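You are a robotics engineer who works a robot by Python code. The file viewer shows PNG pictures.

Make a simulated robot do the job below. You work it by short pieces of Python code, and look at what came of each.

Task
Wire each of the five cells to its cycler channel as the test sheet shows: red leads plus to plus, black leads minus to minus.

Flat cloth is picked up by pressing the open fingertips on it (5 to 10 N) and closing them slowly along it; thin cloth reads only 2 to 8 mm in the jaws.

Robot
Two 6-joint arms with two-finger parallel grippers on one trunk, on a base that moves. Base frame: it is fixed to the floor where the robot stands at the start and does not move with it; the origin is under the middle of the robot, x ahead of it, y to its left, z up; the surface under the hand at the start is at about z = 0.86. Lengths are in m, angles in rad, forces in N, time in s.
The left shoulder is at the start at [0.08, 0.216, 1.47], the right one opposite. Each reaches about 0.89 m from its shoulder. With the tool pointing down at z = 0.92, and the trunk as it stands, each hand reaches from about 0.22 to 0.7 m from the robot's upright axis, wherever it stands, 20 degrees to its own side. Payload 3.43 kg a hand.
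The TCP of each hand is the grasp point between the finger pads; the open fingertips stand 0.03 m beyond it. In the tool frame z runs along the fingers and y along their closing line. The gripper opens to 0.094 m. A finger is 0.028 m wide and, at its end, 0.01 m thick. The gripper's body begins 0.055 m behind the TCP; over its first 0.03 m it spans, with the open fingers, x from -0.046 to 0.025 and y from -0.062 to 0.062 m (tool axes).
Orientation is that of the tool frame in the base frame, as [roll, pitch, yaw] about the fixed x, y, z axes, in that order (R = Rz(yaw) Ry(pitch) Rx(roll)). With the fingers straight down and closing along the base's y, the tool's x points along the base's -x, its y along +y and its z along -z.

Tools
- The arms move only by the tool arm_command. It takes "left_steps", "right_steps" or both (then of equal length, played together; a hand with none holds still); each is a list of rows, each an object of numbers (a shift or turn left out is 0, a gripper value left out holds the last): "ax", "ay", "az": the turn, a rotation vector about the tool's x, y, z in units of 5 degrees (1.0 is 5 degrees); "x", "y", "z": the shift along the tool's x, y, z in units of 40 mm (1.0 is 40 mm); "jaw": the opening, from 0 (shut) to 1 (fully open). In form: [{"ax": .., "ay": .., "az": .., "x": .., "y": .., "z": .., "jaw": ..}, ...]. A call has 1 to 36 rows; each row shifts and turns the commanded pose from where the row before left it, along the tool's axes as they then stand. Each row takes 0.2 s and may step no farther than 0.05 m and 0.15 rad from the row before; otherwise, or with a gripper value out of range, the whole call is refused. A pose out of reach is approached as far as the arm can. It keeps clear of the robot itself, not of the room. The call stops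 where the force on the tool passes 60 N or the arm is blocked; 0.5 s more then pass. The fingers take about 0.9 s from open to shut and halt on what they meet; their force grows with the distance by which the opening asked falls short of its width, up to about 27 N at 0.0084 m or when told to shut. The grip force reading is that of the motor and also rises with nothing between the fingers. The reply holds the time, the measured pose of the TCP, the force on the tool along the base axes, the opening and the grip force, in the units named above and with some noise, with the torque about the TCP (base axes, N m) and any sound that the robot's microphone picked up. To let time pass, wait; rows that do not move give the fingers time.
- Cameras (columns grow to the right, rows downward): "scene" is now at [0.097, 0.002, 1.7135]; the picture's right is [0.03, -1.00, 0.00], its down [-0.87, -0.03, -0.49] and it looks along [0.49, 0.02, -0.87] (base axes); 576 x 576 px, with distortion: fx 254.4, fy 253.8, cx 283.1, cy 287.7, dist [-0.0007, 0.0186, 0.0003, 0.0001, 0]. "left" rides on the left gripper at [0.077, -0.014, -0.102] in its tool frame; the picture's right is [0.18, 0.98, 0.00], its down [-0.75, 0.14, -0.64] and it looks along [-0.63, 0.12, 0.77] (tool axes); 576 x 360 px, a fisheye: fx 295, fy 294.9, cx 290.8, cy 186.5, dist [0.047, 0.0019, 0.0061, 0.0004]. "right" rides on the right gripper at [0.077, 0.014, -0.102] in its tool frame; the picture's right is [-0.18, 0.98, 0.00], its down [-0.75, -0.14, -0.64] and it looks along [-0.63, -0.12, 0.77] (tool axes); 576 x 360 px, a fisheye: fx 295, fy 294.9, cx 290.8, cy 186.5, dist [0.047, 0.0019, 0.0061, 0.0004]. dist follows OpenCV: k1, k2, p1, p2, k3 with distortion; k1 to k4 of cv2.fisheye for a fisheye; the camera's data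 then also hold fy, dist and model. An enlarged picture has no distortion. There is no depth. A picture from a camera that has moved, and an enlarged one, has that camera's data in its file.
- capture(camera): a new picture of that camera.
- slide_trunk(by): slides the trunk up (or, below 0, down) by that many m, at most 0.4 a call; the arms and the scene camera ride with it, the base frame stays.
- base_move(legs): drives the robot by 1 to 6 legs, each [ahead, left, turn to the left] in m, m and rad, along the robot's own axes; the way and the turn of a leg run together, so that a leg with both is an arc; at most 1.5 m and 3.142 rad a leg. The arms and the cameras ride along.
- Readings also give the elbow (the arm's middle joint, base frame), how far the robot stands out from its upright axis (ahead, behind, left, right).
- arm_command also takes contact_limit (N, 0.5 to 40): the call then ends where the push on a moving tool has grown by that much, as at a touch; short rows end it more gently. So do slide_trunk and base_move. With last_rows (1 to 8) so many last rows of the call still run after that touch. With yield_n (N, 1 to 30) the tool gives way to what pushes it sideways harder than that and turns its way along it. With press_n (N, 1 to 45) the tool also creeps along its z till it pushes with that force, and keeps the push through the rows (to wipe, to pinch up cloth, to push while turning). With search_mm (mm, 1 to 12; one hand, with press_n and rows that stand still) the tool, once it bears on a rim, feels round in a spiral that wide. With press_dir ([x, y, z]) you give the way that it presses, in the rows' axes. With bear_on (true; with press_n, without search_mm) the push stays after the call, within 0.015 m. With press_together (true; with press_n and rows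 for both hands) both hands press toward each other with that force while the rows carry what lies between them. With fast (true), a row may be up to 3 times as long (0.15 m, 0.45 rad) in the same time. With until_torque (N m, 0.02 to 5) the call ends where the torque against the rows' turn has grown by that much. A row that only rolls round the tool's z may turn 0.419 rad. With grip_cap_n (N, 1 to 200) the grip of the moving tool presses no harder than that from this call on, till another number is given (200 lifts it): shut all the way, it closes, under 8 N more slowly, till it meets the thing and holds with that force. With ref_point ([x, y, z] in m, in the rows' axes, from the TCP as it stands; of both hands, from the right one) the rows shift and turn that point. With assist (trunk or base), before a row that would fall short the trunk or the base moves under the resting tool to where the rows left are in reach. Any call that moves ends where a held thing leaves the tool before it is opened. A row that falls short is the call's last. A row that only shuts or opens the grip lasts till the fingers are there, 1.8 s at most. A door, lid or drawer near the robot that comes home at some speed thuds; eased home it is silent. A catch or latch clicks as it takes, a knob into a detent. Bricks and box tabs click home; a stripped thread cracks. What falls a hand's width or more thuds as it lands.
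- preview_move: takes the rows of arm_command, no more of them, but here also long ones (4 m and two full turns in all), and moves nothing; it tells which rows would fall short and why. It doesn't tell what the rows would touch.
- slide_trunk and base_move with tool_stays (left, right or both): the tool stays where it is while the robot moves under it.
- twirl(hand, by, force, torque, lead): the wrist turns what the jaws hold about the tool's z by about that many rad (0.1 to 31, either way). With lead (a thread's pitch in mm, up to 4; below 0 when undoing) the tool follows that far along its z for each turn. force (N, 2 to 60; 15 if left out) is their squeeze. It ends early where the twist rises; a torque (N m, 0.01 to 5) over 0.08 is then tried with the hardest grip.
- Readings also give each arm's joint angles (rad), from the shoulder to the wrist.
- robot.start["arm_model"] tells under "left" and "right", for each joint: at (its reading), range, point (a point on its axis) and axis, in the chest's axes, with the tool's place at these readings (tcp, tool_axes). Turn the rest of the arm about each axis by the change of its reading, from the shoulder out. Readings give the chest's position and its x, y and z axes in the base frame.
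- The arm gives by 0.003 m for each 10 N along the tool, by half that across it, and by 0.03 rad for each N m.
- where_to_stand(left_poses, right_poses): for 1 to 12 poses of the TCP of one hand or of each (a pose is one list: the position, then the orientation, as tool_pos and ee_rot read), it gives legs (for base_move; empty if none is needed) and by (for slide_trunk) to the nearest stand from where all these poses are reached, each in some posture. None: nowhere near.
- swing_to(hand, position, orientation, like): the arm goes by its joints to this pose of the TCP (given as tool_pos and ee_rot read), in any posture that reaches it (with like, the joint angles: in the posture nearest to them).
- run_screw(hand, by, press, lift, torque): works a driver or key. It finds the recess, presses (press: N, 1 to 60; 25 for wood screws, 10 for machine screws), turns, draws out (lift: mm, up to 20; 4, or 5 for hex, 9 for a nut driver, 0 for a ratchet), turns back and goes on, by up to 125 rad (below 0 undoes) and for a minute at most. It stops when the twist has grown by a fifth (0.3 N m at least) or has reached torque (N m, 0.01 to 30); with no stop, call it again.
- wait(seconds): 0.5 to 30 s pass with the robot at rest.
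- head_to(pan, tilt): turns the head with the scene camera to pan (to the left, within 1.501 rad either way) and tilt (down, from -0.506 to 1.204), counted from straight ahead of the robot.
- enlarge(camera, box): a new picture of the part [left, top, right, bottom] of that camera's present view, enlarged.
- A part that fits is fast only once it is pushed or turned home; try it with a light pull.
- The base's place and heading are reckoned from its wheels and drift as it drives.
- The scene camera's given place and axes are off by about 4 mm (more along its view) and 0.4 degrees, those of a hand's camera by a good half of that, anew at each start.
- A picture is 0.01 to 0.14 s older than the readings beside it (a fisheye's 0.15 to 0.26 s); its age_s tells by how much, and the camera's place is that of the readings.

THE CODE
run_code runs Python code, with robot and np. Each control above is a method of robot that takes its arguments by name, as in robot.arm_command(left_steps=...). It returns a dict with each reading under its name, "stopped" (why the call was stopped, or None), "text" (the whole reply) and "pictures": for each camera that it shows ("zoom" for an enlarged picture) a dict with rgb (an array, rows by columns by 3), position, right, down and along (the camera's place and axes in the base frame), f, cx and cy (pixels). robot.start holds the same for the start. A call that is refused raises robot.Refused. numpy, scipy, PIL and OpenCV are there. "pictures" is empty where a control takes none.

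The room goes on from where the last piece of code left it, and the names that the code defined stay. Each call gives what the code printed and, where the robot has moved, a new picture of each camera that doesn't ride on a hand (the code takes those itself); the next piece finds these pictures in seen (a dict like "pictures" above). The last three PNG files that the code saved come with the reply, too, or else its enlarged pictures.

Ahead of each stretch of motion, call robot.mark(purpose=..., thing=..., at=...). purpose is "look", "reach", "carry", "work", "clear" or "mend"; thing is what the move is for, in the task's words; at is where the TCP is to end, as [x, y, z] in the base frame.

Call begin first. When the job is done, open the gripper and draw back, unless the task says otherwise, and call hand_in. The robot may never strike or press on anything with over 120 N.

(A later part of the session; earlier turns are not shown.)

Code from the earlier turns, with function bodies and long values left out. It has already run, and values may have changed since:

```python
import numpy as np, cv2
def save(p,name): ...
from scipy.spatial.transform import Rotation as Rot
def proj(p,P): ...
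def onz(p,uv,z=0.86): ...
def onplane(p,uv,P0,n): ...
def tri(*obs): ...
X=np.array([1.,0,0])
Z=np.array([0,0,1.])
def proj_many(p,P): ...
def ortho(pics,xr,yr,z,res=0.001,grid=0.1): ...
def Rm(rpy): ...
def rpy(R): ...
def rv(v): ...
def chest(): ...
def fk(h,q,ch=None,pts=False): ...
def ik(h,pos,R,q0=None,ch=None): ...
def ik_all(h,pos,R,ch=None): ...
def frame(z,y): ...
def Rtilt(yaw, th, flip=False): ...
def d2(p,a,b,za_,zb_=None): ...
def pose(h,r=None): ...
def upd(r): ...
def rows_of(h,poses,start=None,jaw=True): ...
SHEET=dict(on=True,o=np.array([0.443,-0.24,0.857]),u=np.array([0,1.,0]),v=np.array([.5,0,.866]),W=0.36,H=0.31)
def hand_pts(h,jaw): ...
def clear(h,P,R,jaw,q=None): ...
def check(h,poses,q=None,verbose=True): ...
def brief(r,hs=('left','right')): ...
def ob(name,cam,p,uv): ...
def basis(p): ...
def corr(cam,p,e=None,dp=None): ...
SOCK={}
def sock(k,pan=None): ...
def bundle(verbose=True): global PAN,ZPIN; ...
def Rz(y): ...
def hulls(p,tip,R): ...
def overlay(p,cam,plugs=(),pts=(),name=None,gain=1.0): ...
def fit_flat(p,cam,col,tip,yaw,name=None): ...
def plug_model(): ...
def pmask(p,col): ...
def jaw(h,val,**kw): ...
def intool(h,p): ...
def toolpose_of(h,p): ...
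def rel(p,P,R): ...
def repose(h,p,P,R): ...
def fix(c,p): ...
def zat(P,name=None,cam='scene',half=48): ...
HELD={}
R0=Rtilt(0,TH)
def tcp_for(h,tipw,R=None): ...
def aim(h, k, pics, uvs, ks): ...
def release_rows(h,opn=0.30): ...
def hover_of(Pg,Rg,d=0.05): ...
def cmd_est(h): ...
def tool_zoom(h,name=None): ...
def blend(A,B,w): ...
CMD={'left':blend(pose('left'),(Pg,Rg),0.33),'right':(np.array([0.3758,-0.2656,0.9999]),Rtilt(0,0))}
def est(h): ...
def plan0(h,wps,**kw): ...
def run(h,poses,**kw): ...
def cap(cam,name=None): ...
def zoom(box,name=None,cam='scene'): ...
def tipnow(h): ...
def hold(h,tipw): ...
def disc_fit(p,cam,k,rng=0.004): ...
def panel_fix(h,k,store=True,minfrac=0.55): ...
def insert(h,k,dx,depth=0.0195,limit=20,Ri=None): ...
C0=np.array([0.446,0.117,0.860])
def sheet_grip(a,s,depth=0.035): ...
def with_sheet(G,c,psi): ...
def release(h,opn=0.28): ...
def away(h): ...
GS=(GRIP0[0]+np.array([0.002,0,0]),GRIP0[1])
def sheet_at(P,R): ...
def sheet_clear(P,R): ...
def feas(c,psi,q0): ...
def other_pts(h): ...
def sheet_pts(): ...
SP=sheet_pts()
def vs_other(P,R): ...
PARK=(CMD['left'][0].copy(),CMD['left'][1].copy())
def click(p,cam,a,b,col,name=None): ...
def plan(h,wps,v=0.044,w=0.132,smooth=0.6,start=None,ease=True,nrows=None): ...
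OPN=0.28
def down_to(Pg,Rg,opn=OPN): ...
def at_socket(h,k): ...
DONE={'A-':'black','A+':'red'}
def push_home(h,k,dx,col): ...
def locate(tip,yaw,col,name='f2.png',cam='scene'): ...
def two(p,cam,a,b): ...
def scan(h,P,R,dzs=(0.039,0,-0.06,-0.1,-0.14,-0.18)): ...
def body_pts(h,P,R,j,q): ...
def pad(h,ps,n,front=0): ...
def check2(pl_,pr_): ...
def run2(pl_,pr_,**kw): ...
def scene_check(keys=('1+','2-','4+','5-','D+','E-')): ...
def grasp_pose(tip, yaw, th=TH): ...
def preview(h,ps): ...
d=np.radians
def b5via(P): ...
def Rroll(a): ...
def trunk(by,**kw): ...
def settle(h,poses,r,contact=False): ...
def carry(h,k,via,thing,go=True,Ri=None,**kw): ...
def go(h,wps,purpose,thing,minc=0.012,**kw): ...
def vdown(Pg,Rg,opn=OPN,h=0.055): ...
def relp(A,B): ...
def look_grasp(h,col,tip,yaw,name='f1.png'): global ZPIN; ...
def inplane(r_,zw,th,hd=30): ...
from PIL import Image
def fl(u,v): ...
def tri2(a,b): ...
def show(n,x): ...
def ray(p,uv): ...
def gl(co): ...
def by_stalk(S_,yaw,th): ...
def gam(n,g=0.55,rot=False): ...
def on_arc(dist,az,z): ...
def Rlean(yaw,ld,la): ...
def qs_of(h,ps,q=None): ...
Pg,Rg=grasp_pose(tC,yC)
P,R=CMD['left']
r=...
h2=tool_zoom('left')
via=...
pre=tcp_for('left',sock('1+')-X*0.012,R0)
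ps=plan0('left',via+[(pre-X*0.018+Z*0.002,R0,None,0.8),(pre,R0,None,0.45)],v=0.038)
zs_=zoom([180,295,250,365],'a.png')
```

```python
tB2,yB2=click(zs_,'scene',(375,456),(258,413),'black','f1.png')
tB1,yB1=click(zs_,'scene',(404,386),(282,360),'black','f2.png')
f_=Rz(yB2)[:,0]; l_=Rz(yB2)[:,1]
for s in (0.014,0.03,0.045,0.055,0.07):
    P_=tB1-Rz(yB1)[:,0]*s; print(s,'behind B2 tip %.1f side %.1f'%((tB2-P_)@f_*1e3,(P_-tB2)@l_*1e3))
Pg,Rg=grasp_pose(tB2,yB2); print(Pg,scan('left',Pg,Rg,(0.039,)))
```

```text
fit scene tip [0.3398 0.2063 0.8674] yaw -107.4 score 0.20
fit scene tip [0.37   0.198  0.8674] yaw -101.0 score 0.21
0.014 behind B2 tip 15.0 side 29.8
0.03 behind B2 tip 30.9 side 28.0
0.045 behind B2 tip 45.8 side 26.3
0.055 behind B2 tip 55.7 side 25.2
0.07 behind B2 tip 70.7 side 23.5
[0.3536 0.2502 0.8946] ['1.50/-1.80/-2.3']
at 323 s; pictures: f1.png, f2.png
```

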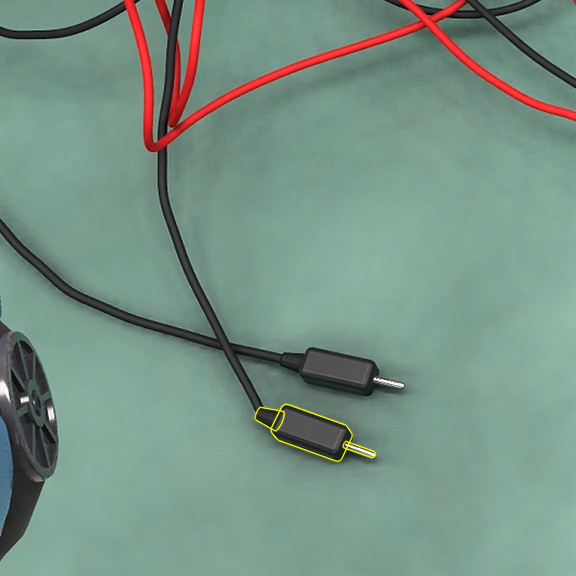

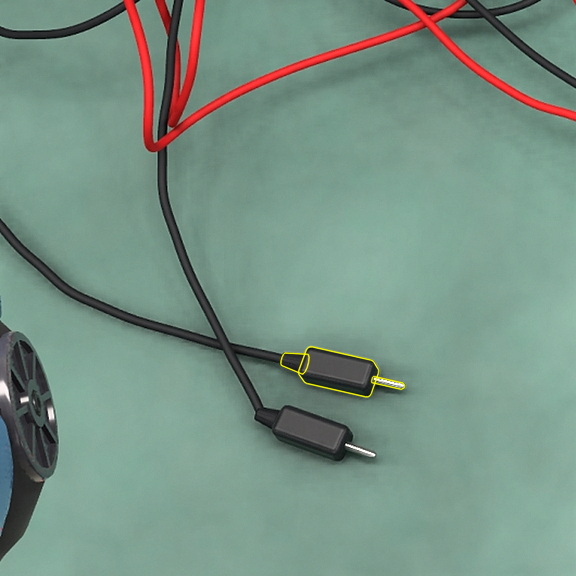

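```python
Pg=Pg-Rg[:,1]*0.0022
Ph=Pg+Z*0.017
wps=away('left')+[(np.array([0.49,0.335,1.15]),Rlean(-22,-5,27)),(np.array([0.385,0.275,1.02]),Rtilt(yB2+d(22),d(22)),0.22),(Ph+Z*0.03,Rtilt(yB2,d(28)),0.22,0.8),(Ph,Rg,0.22,0.4)]
ps=plan0('left',wps); qs_of('left',ps)
r=go('left',wps,'reach',"cell C's free black plug")
r=upd(robot.wait(seconds=0.5))
t_,yw=look_grasp('left','black',tB2,yB2)
g=zat(tB1-Rz(yB1)[:,0]*0.035,None,'left',half=60); t1_,y1_=fit_flat(g,'left','black',tB1,yB1,'f2.png')
P,R=est('left')
for s in (0.03,0.045): print(R.T@(t_-Rz(yw)[:,0]*s-P),R.T@(t1_-Rz(y1_)[:,0]*s-P))
```

```text
[0.623 0.367 1.138] cam [0.494 0.353 1.19 ] j [ 0.33  1.71  0.16 -1.6  -0.29] 
[0.594 0.364 1.161] cam [0.465 0.354 1.215] j [ 0.35  1.85  0.18 -1.71 -0.31] 
[0.56  0.356 1.164] cam [0.432 0.355 1.218] j [ 0.36  1.97  0.19 -1.78 -0.41] 
[0.525 0.346 1.157] cam [0.398 0.356 1.214] j [ 0.37  2.08  0.21 -1.82 -0.53] 
[0.495 0.336 1.148] cam [0.371 0.36  1.207] j [ 0.39  2.15  0.23 -1.85 -0.66] 
[0.478 0.328 1.135] cam [0.359 0.367 1.196] j [ 0.41  2.16  0.28 -1.86 -0.79] 
[0.466 0.321 1.12 ] cam [0.354 0.375 1.184] j [ 0.42  2.15  0.32 -1.87 -0.91] 
[0.454 0.315 1.106] cam [0.351 0.382 1.171] j [ 0.44  2.13  0.36 -1.89 -1.04] 
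[0.442 0.308 1.091] cam [0.349 0.388 1.158] j [ 0.45  2.11  0.39 -1.91 -1.17] 
[0.43  0.301 1.076] cam [0.35  0.393 1.144] j [ 0.45  2.08  0.41 -1.93 -1.3 ] 
[0.419 0.294 1.062] cam [0.351 0.395 1.13 ] j [ 0.45  2.05  0.42 -1.95 -1.42] 
[0.407 0.287 1.047] cam [0.354 0.397 1.117] j [ 0.45  2.02  0.42 -1.97 -1.54] 
[0.395 0.281 1.032] cam [0.358 0.396 1.102] j [ 0.44  1.98  0.41 -1.99 -1.67] 
[0.384 0.274 1.016] cam [0.362 0.393 1.085] j [ 0.43  1.94  0.4  -1.99 -1.78] 
[0.375 0.268 0.997] cam [0.365 0.39  1.063] j [ 0.42  1.89  0.4  -1.98 -1.9 ] 
[0.366 0.262 0.977] cam [0.369 0.386 1.04 ] j [ 0.42  1.83  0.4  -1.96 -2.01] 
[0.358 0.256 0.957] cam [0.373 0.381 1.016] j [ 0.41  1.76  0.4  -1.94 -2.11] 
[0.353 0.252 0.938] cam [0.375 0.377 0.994] j [ 0.41  1.69  0.4  -1.91 -2.19] 
[0.352 0.251 0.92 ] cam [0.376 0.377 0.974] j [ 0.41  1.61  0.4  -1.87 -2.23] 
[0.351 0.251 0.912] cam [0.376 0.378 0.964] j [ 0.42  1.58  0.4  -1.85 -2.24] 
left 20 rows; ik err 0.0000 dq 0.14 {'table': (0.019, 19), 'cycler': (0.017, 0), 'sheet': (0.244, 19)} q [ 0.42 -0.06  0.    1.58  0.4  -1.85 -2.24]
every row is in reach
left p [0.351  0.2507 0.9113] rpy [180.   29.9  72.5] F [-0.5, 0.5, 0.6] T [0.01, 0.01, -0.01] gap 0.0211 grip 0.1
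t 327.1 stopped None ["left joints allow a turn about the tool's z of: [0.698, -5.236]"]
  err mm [-0.5 -0.2 -0.3] deg [ 0.08 -0.06 -0.09]
  dz,score,along [(2, 0.18, 4.0), (1, 0.18, 2.1), (0, 0.19, 0.2), (-1, 0.21, -1.4), (-2, 0.22, -3.0), (-3, 0.22, -4.7), (-4, 0.22, -6.4)]
  dz -0.8 along -1.0 side -0.8 yaw diff 0.1
tip in tool [-0.0182  0.0016  0.0622]
  ahead of TCP 46.8, below 44.9
fit left tip [0.3692 0.1988 0.8674] yaw -101.5 score 0.18
[0.0078 0.0016 0.0473] [0.0096 0.0295 0.0454]
[0.0208 0.0015 0.0398] [0.0226 0.028  0.038 ]
at 328 s; pictures: scene, f1.png, f2.png
```

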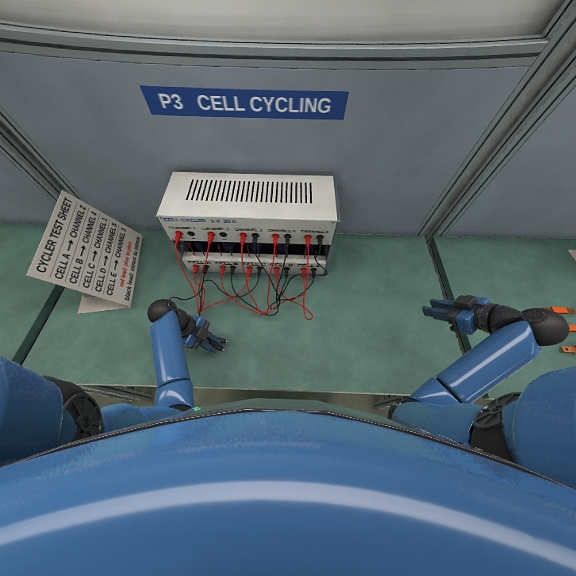

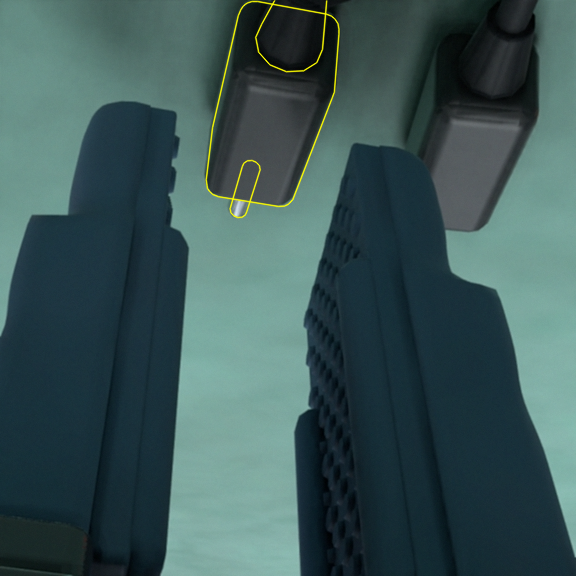

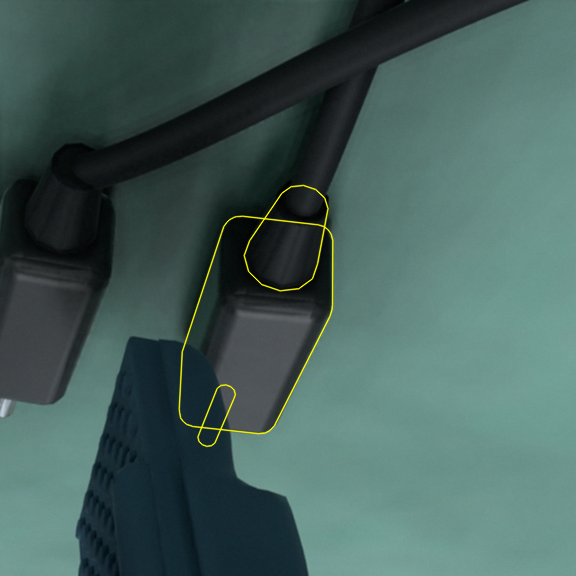

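```python
P,R=CMD['left']; sh=-R[:,1]*0.0008+Rz(yB2)[:,0]*0.0008
r=run('left',[(P+sh-Z*0.004,R,0.22),(P+sh-Z*0.011,R,0.22),(P+sh-Z*0.0172,R,0.22)],contact_limit=5)
t_,yw=look_grasp('left','black',t_,yw)
```

```text
left p [0.3486 0.2506 0.8925] rpy [180.   29.8  72.5] F [0.3, -0.6, -0.2] T [0.01, 0.02, -0.01] gap 0.0211 grip 0.1
t 328.7 stopped None ["left joints allow a turn about the tool's z of: [0.698, -5.236]"]
  err mm [-1.7  0.3 -1.8] deg [ 0.17 -0.08 -0.07]
  dz,score,along [(2, 0.15, 9.5), (1, 0.16, 7.5), (0, 0.16, 5.4), (-1, 0.16, 3.3), (-2, 0.16, 1.2), (-3, 0.17, -0.9), (-4, 0.18, -3.0)]
  dz -2.1 along 1.0 side -1.1 yaw diff 0.2
tip in tool [-0.0251  0.0022  0.0466]
  ahead of TCP 45.0, below 27.9
at 329 s; pictures: scene, f1.png
```

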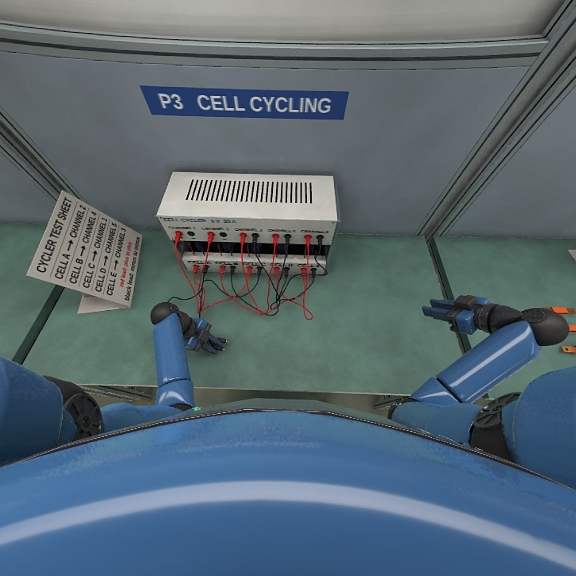

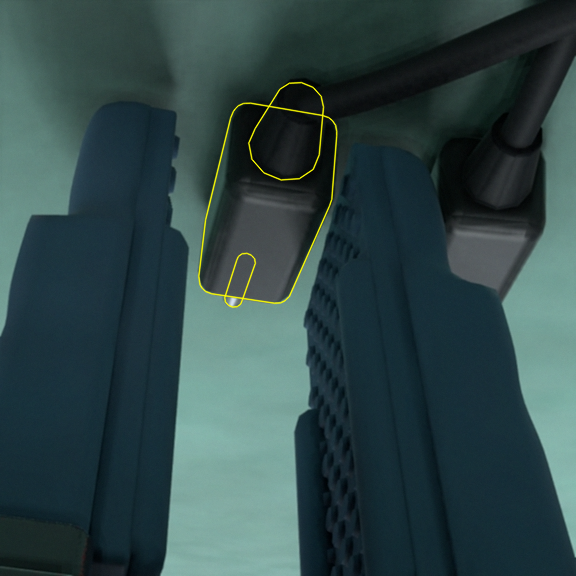

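```python
r=jaw('left',0)
Pc=CMD['left'][0]
via=[(Pc+Z*0.035,Rtilt(yB2,d(28)),None,0.7),(np.array([0.385,0.27,1.02]),Rtilt(d(-80),d(21))),(np.array([0.49,0.31,1.13]),Rlean(-20,-5,28))]
if 0.011<r['left_finger_gap']<0.015:
    dx=carry('left','1-',via,"cell C's black lead plug to channel 1 minus")
    zs_=zoom([150,245,290,385],'a.png'); gam('a.png',0.8)
```

```text
left p [0.3505 0.25   0.8949] rpy [180.   29.9  72.5] F [-0.4, -0.3, 1.0] T [0.03, -0.02, -0.01] gap 0.0128 grip 27.2
t 329.4 stopped None ["left joints allow a turn about the tool's z of: [0.698, -5.236]"]
left 19 rows; ik err 0.0000 dq 0.14 {'table': (0.015, 0), 'cycler': (0.029, 18), 'sheet': (0.246, 0)} q [ 0.25  0.32  0.    1.77  0.12 -1.58 -0.22]
every row is in reach
left p [0.6115 0.3245 1.1221] rpy [ 179.9   30.1 -180. ] F [0.5, 0.0, 0.1] T [-0.04, -0.01, 0.01] gap 0.0128 grip 27.2
t 333.6 stopped None ["left joints allow a turn about the tool's z of: [2.793, -3.142]"]
  err mm [ 0.9 -1.  -0.8] deg [ 0.13 -0.14  0.11]
   1+ [0.14 0.29] seen 0.14
   1- [0.59 0.3 ] seen 0.18
   2+ [1.11 0.28] seen 0.72
   2- [1.61 0.46] seen 1.00
   3+ [2.05 0.25] seen 0.75
  tool is off by mm [-0.93 -1.1   0.02]
  tip-sock mm [-12.4  -1.6  -0.4]
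at 334 s; pictures: scene, h1.png, h2.png, a.png
```

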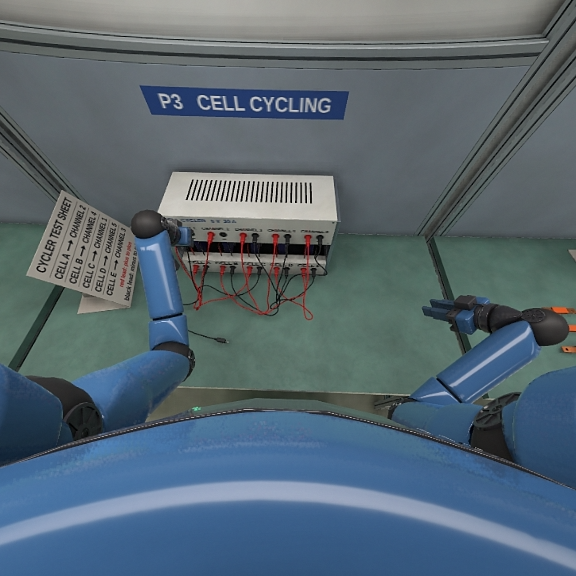

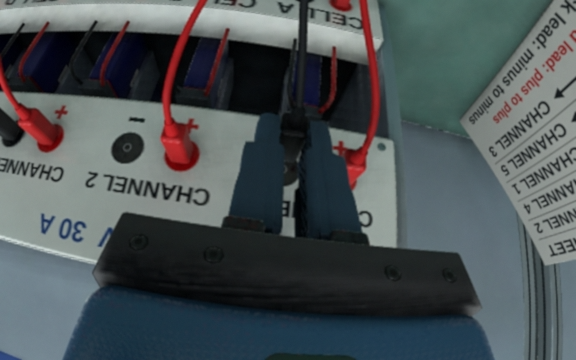

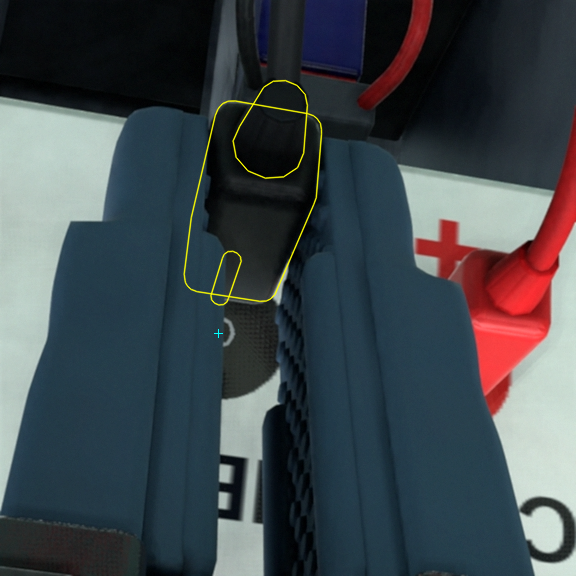

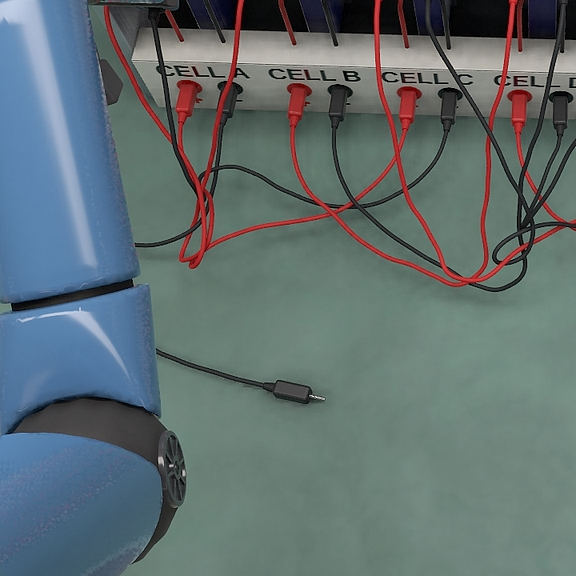

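```python
ok=push_home('left','1-',np.array([-0.3,-0.95,0.05])*1e-3,'black')
tB1,yB1=locate(tB1,yB1,'black','f1.png')
zr2=zat(np.array([0.48,0.32,0.93]),'c.png','right',half=44); gam('c.png',0.7,True)
```

```text
left p [0.6384 0.3271 1.1234] rpy [-180.    29.3  180. ] F [-12.1, -1.1, -1.8] T [-0.03, 0.33, -0.01] gap 0.0128 grip 26.3
t 335.3 stopped None ["left joints allow a turn about the tool's z of: [2.793, -3.142]", 'heard: snap']
  err mm [-4.6  0.3  0.4] deg [-0.06  0.7  -0.08]
  tip-sock mm [15.5  1.5  0. ]
released: F [0.0, -0.4, -0.2] gap 0.0259 off [ 0.7 -2.1 -0. ] []
fit scene tip [0.3698 0.1988 0.8674] yaw -101.1 score 0.24
at 336 s; pictures: scene, h3.png, f1.png, c.png
```

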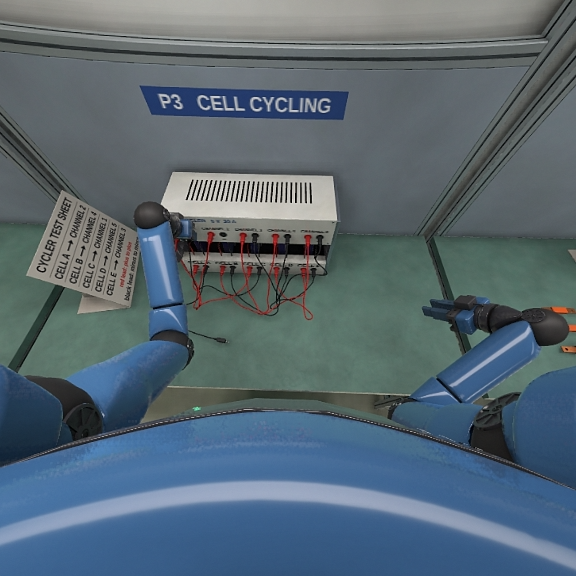

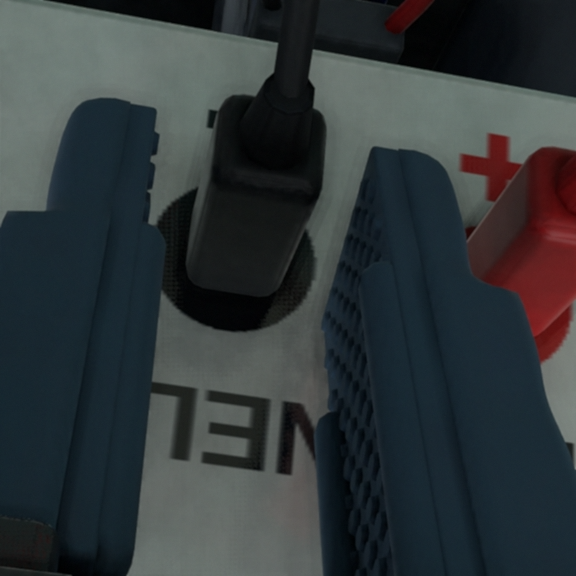

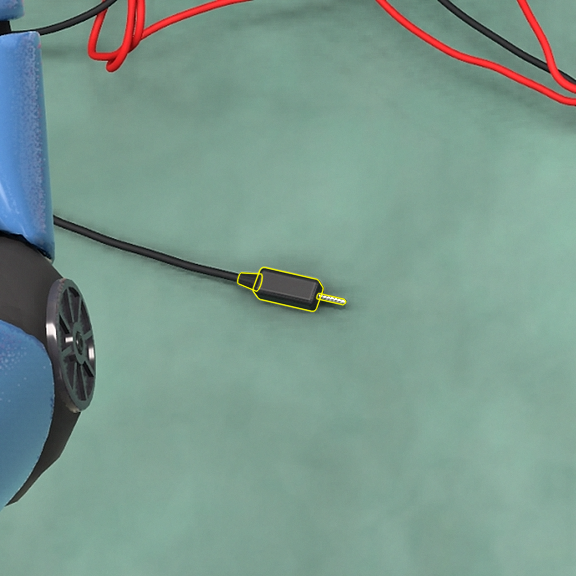

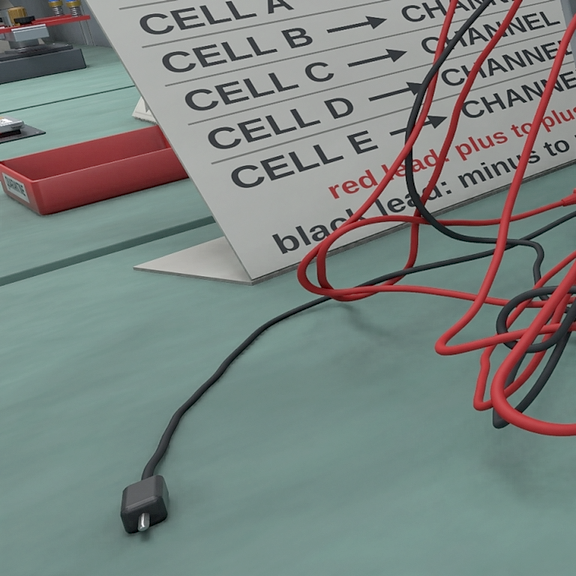

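```python
Pg,Rg=grasp_pose(tB1,yB1)
wps=away('left')+[(np.array([0.49,0.305,1.15]),Rlean(-22,-5,27)),(np.array([0.40,0.26,1.02]),Rtilt(yB1+d(22),d(21)),OPN),(Pg+Z*0.05,Rtilt(yB1,d(28)),OPN),(Pg+Z*0.018,Rg,OPN,0.7),(Pg,Rg,OPN,0.35)]
r=go('left',wps,'reach',"cell A's free black plug")
t_,yw=look_grasp('left','black',tB1,yB1)
```

```text
left 19 rows; ik err 0.0000 dq 0.14 {'table': (0.002, 18), 'cycler': (0.016, 0), 'sheet': (0.235, 18)} q [ 0.38 -0.01  0.    1.47  0.44 -1.74 -2.14]
every row is in reach
left p [0.3786 0.2456 0.8947] rpy [180.   29.7  78.8] F [-0.5, 0.6, -0.8] T [0.01, 0.02, 0.04] gap 0.0259 grip 0.1
t 340.5 stopped None ["left joints allow a turn about the tool's z of: [0.873, -5.061]"]
  err mm [-0.1  1.7  0.1] deg [ 0.31 -0.09 -0.14]
  dz,score,along [(2, 0.18, 5.8), (1, 0.18, 3.6), (0, 0.19, 1.4), (-1, 0.21, -0.7), (-2, 0.21, -2.7), (-3, 0.22, -5.0), (-4, 0.23, -7.1)]
  dz -0.9 along -0.4 side 0.7 yaw diff 0.7
tip in tool [-0.0271  0.001   0.048 ]
  ahead of TCP 47.4, below 28.1
at 340 s; pictures: scene, f1.png
```

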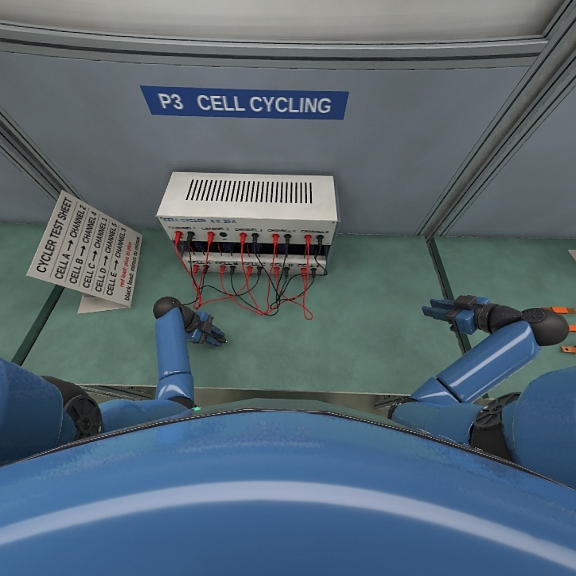

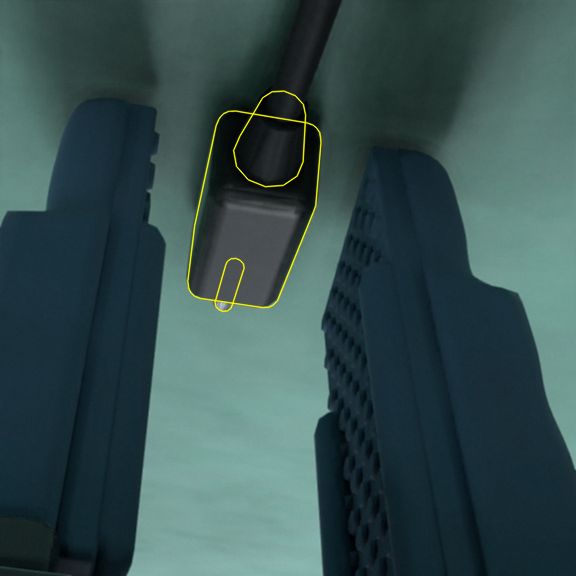

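```python
r=jaw('left',0)
Pc=CMD['left'][0]
via=[(Pc+Z*0.035,Rtilt(yB1,d(28)),None,0.7),(np.array([0.40,0.24,1.03]),Rtilt(d(-75),d(21))),(np.array([0.50,0.22,1.135]),Rlean(-18,-5,28))]
if 0.011<r['left_finger_gap']<0.015:
    dx=carry('left','2-',via,"cell A's black lead plug to channel 2 minus")
    zr2=zat(np.array([0.5,0.28,1.0]),'c.png','right',half=70); gam('c.png',0.7,True)
```

```text
left p [0.3774 0.2439 0.8951] rpy [-179.9   29.7   78.8] F [0.7, 0.0, -0.3] T [0.04, 0.0, 0.01] gap 0.013 grip 27.1
t 341.2 stopped None ["left joints allow a turn about the tool's z of: [0.873, -5.061]"]
left 18 rows; ik err 0.0000 dq 0.16 {'table': (0.017, 0), 'cycler': (0.032, 17), 'sheet': (0.243, 0)} q [ 0.01  0.28  0.    1.83  0.   -1.59 -0.  ]
every row is in reach
left p [0.6088 0.2178 1.1229] rpy [-179.8   29.7 -179.9] F [-0.7, -1.1, 0.0] T [0.0, 0.01, -0.03] gap 0.013 grip 27.0
t 345.3 stopped None ["left joints allow a turn about the tool's z of: [2.967, -2.967]"]
  err mm [ 0.8  0.1 -0.1] deg [-0.18  0.26 -0.01]
   1+ [1.58 0.36] seen 0.74
   1- [1.26 0.36] seen 0.75
   2+ [0.86 0.01] seen 0.12
   2- [0.6 0.2] seen 0.21
   3+ [ 0.18 -0.17] seen 0.71
   3- [-0.15 -0.27] seen 0.75
   4+ [-0.59 -0.43] seen 0.76
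  tool is off by mm [ 1.14 -0.48 -0.43]
  tip-sock mm [-10.5  -0.5  -0.6]
at 345 s; pictures: scene, h1.png, h2.png, c.png
```

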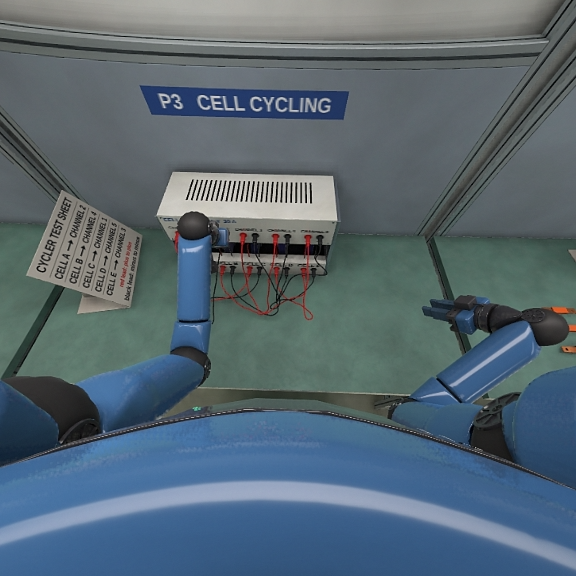

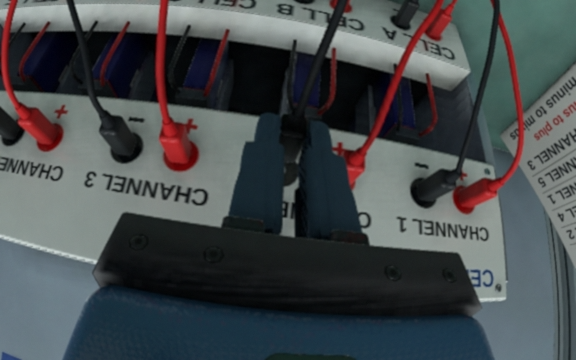

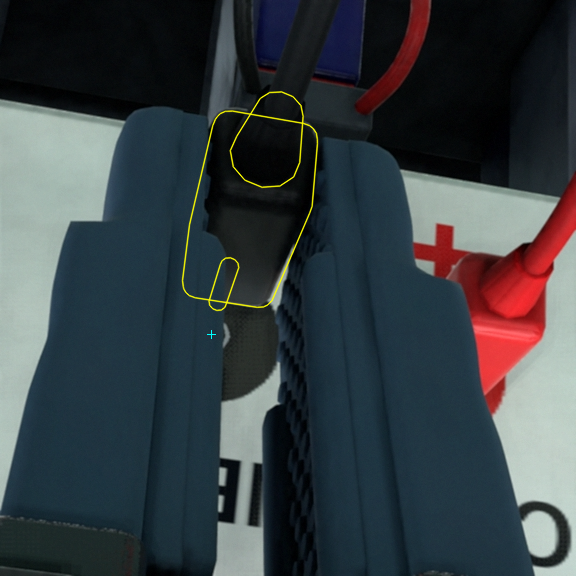

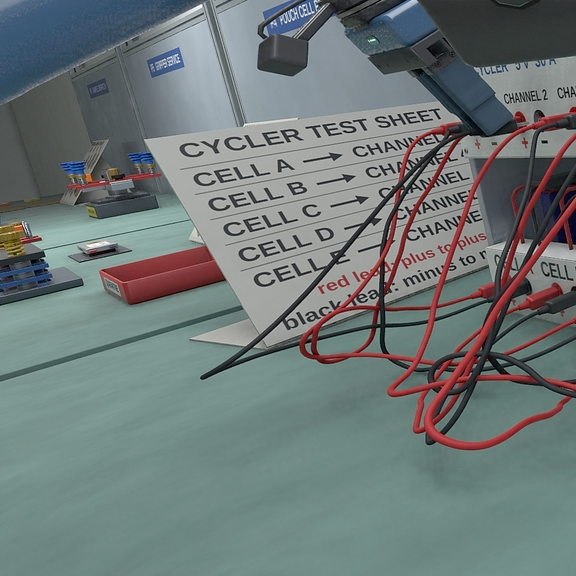

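```python
ok=push_home('left','2-',np.array([0.8,-0.48,-0.3])*1e-3,'black')
print(sorted(DONE))
print(GS); print(PARK); print(SHEET); print(C0 if 'C0' in globals() else None)
```

```text
left p [0.6354 0.2173 1.1235] rpy [-180.    29.2 -179.8] F [-11.6, 0.4, 1.4] T [0.01, 0.24, 0.01] gap 0.013 grip 26.6
t 347.1 stopped None ["left joints allow a turn about the tool's z of: [2.967, -2.967]", 'heard: snap']
  err mm [-4.1 -0.9 -0. ] deg [0.01 0.77 0.19]
  tip-sock mm [15.  -0.3 -0.2]
released: F [0.3, -0.2, 0.0] gap 0.0257 off [ 1.   0.3 -0.5] []
['1+', '1-', '2+', '2-', '3+', '3-', '4+', '4-', '5+', '5-', 'A+', 'A-', 'B+', 'B-', 'C+', 'C-', 'D+', 'D-', 'E+', 'E-']
(array([0.5483, 0.0821, 1.0345]), array([[-0.5   ,  0.866 ,  0.0008],
       [ 0.0008,  0.0014, -1.    ],
       [-0.866 , -0.5   , -0.0014]]))
(array([0.5133, 0.6964, 1.0337]), array([[ 0.088 , -0.1521,  0.9844],
       [-0.4917,  0.8529,  0.1757],
       [-0.8663, -0.4995,  0.0002]]))
{'on': True, 'o': array([0.8496, 0.6522, 0.864 ]), 'u': array([-0.9848, -0.1736,  0.    ]), 'v': array([-0.0868,  0.4924,  0.866 ]), 'W': 0.36, 'H': 0.31}
[0.446 0.117 0.86 ]
at 348 s; pictures: scene, h3.png
```

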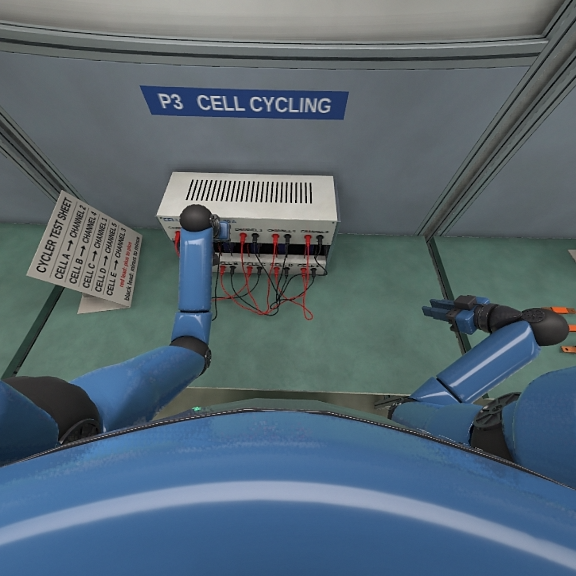

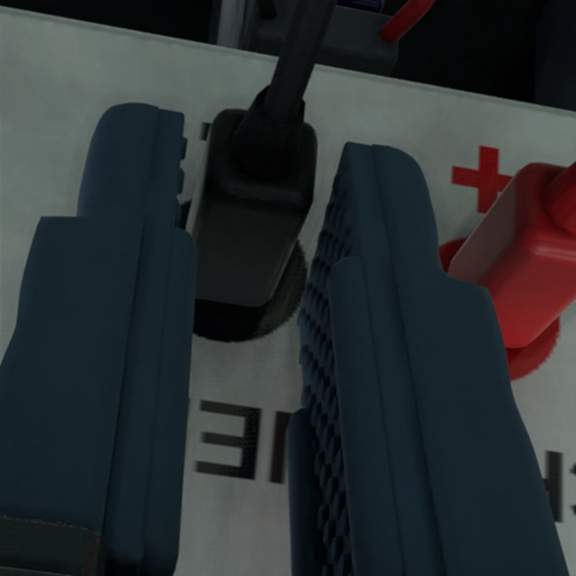

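```python
zs_=zoom([15,175,165,325],'a.png')
qs=corr('scene',zs_); W=sheet_at(*PARK); print(SP.shape,SP.min(0),SP.max(0))
im=np.array(Image.open('a.png')).copy()
for P_ in W:
    u=proj(qs,P_); cv2.circle(im,(int(round(u[0])),int(round(u[1]))),2,(255,255,0),-1)
Image.fromarray(im).save('a.png')
Pp,Rp=PARK; pre=Pp-Rp[:,2]*0.095
wps=away('left')+[(np.array([0.49,0.32,1.17]),Rlean(2,5,42),0.35),(np.array([0.405,0.57,1.10]),Rot.from_rotvec(Rot.from_matrix(Rp@Rtilt(d(5),d(42)).T).as_rotvec()*0.65).as_matrix()@Rtilt(d(5),d(42)),0.45),(pre-Rp[:,2]*0.012,Rp,0.45),(pre+Rp[:,2]*0.012,Rp,0.45,0.6)]
ps=plan0('left',wps); check('left',ps); preview('left',ps); qs_of('left',ps)
```

```text
(361, 3) [ 0.    -0.358  0.   ] [0.198  0.     0.2681]
left 16 rows; ik err 0.0000 dq 0.29 {'table': (0.085, 15), 'cycler': (0.02, 0), 'sheet': (0.024, 15)} q [ 1.24  0.41  0.    0.77  1.78 -1.1  -1.49]
every row is in reach
[0.62  0.219 1.14 ] cam [0.491 0.205 1.193] j [ 0.01  1.82  0.01 -1.62 -0.01] 
[0.592 0.226 1.165] cam [0.463 0.211 1.216] j [ 0.03  1.97  0.01 -1.71 -0.02] 
[0.562 0.249 1.172] cam [0.431 0.233 1.216] j [ 0.08  2.1   0.03 -1.71 -0.06] 
[0.532 0.279 1.171] cam [0.398 0.261 1.207] j [ 0.17  2.21  0.07 -1.66 -0.12] 
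[0.502 0.311 1.169] cam [0.367 0.29  1.196] j [ 0.29  2.28  0.14 -1.58 -0.2 ] 
[0.482 0.347 1.162] cam [0.345 0.322 1.179] j [ 0.44  2.3   0.26 -1.47 -0.29] 
[0.468 0.386 1.152] cam [0.331 0.357 1.157] j [ 0.61  2.26  0.42 -1.36 -0.4 ] 
[0.454 0.426 1.14 ] cam [0.318 0.393 1.135] j [ 0.78  2.18  0.6  -1.28 -0.52] 
[0.441 0.465 1.129] cam [0.307 0.427 1.114] j [ 0.92  2.08  0.77 -1.23 -0.64] 
[0.427 0.505 1.118] cam [0.297 0.46  1.093] j [ 1.04  1.96  0.94 -1.2  -0.75] 
[0.415 0.544 1.107] cam [0.289 0.494 1.072] j [ 1.15  1.82  1.09 -1.18 -0.86] 
[0.407 0.583 1.091] cam [0.287 0.526 1.046] j [ 1.22  1.63  1.25 -1.16 -0.98] 
[0.406 0.62  1.069] cam [0.294 0.557 1.015] j [ 1.25  1.39  1.43 -1.12 -1.13] 
[0.409 0.654 1.048] cam [0.304 0.586 0.986] j [ 1.27  1.1   1.61 -1.11 -1.3 ] 
[0.421 0.677 1.036] cam [0.321 0.604 0.97 ] j [ 1.26  0.85  1.74 -1.11 -1.45] 
[0.432 0.682 1.034] cam [0.333 0.609 0.967] j [ 1.24  0.77  1.78 -1.1  -1.49]
at 348 s; pictures: scene, a.png
```

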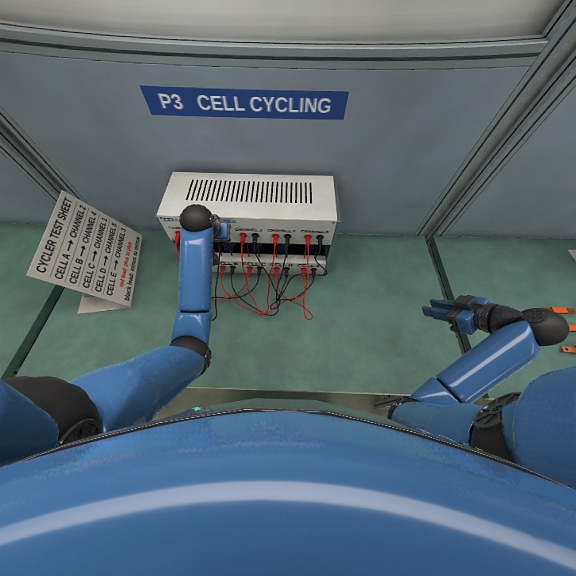

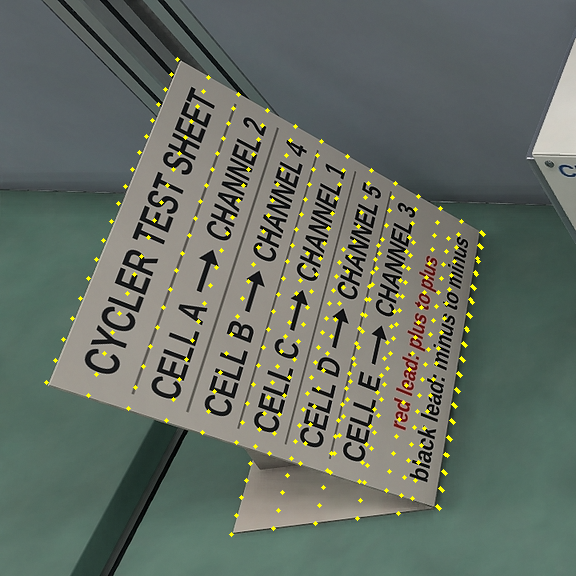

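```python
robot.mark(purpose='reach',thing='test sheet, to put it back',at=Pp.tolist())
r=run('left',ps)
za=zoom([168,215,258,325],'a.png'); gam('a.png',0.75)
zb=zoom([235,215,345,325],'b.png'); gam('b.png',0.75)
cap('left','l.png')
```

```text
left p [0.4317 0.6825 1.0335] rpy [-90.2  60.1 -80.2] F [-0.4, 0.3, 1.0] T [0.01, 0.01, 0.01] gap 0.042 grip 0.1
t 352.0 stopped None ["left joints allow a turn about the tool's z of: [1.396, -4.363]"]
  err mm [ 0.1  0.7 -0.2] deg [ 0.05  0.14 -0.13]
at 352 s; pictures: scene, a.png, b.png, l.png
```

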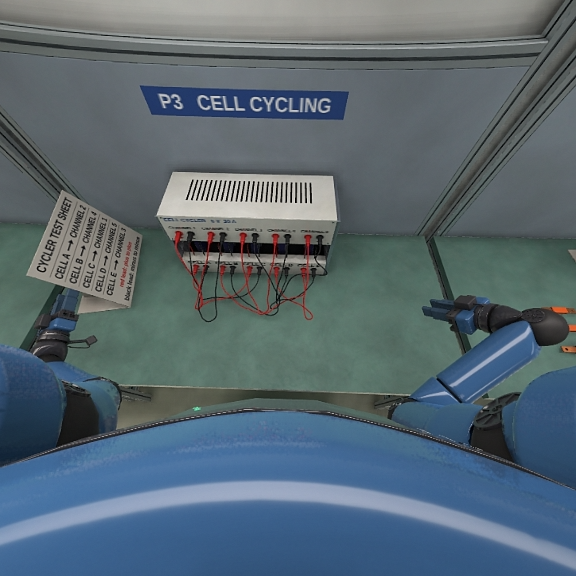

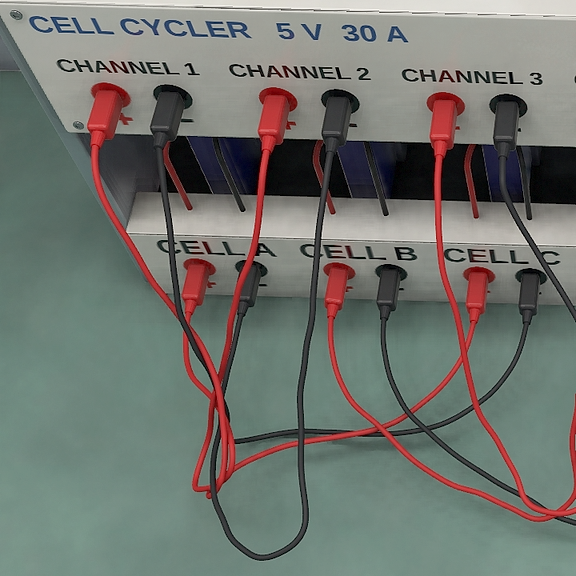

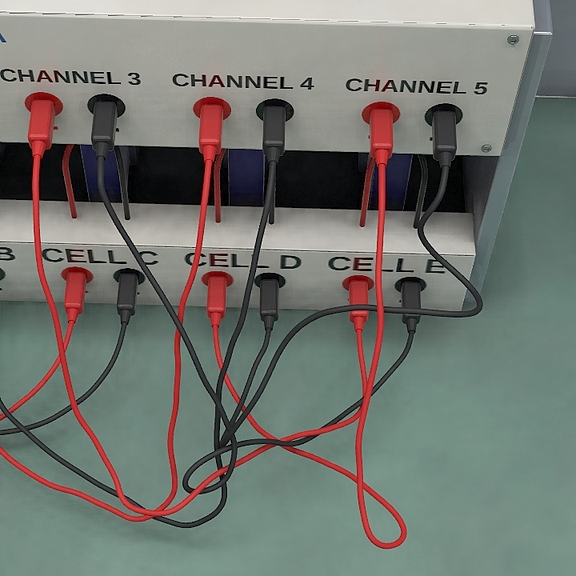

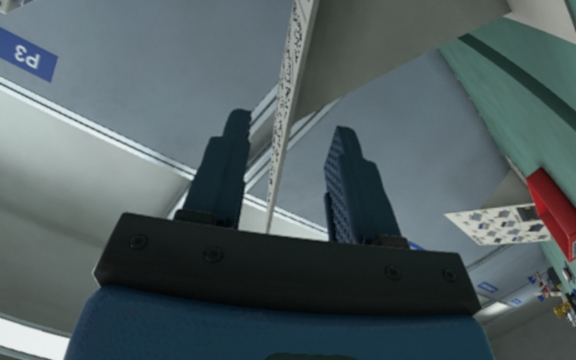

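```python
plugs=[(sock(k)+X*0.0142,np.eye(3)) for k in SOCK]
for nm,box in (('a.png',[168,220,264,296]),('b.png',[238,220,334,296])):
    z_=zoom(box); overlay(z_,'scene',plugs,name=nm,gain=1.3)
zr2=zat(np.array([0.52,0.0,0.97]),'c.png','right',half=110); gam('c.png',0.7)
qa=corr('scene',za); qb=corr('scene',zb)
for q_,uv in ((qa,(265,557)),(qb,(385,546)),(qb,(185,527)),(qb,(135,520))): print(onz(q_,uv,0.865),onz(q_,uv,0.92))
```

```text
[0.446 0.285 0.865] [0.4244 0.2674 0.92  ]
[ 0.4666 -0.0857  0.865 ] [ 0.4437 -0.0802  0.92  ]
[0.4766 0.0579 0.865 ] [0.4531 0.0544 0.92  ]
[0.4809 0.0942 0.865 ] [0.4571 0.0885 0.92  ]
at 352 s; pictures: a.png, b.png, c.png
```

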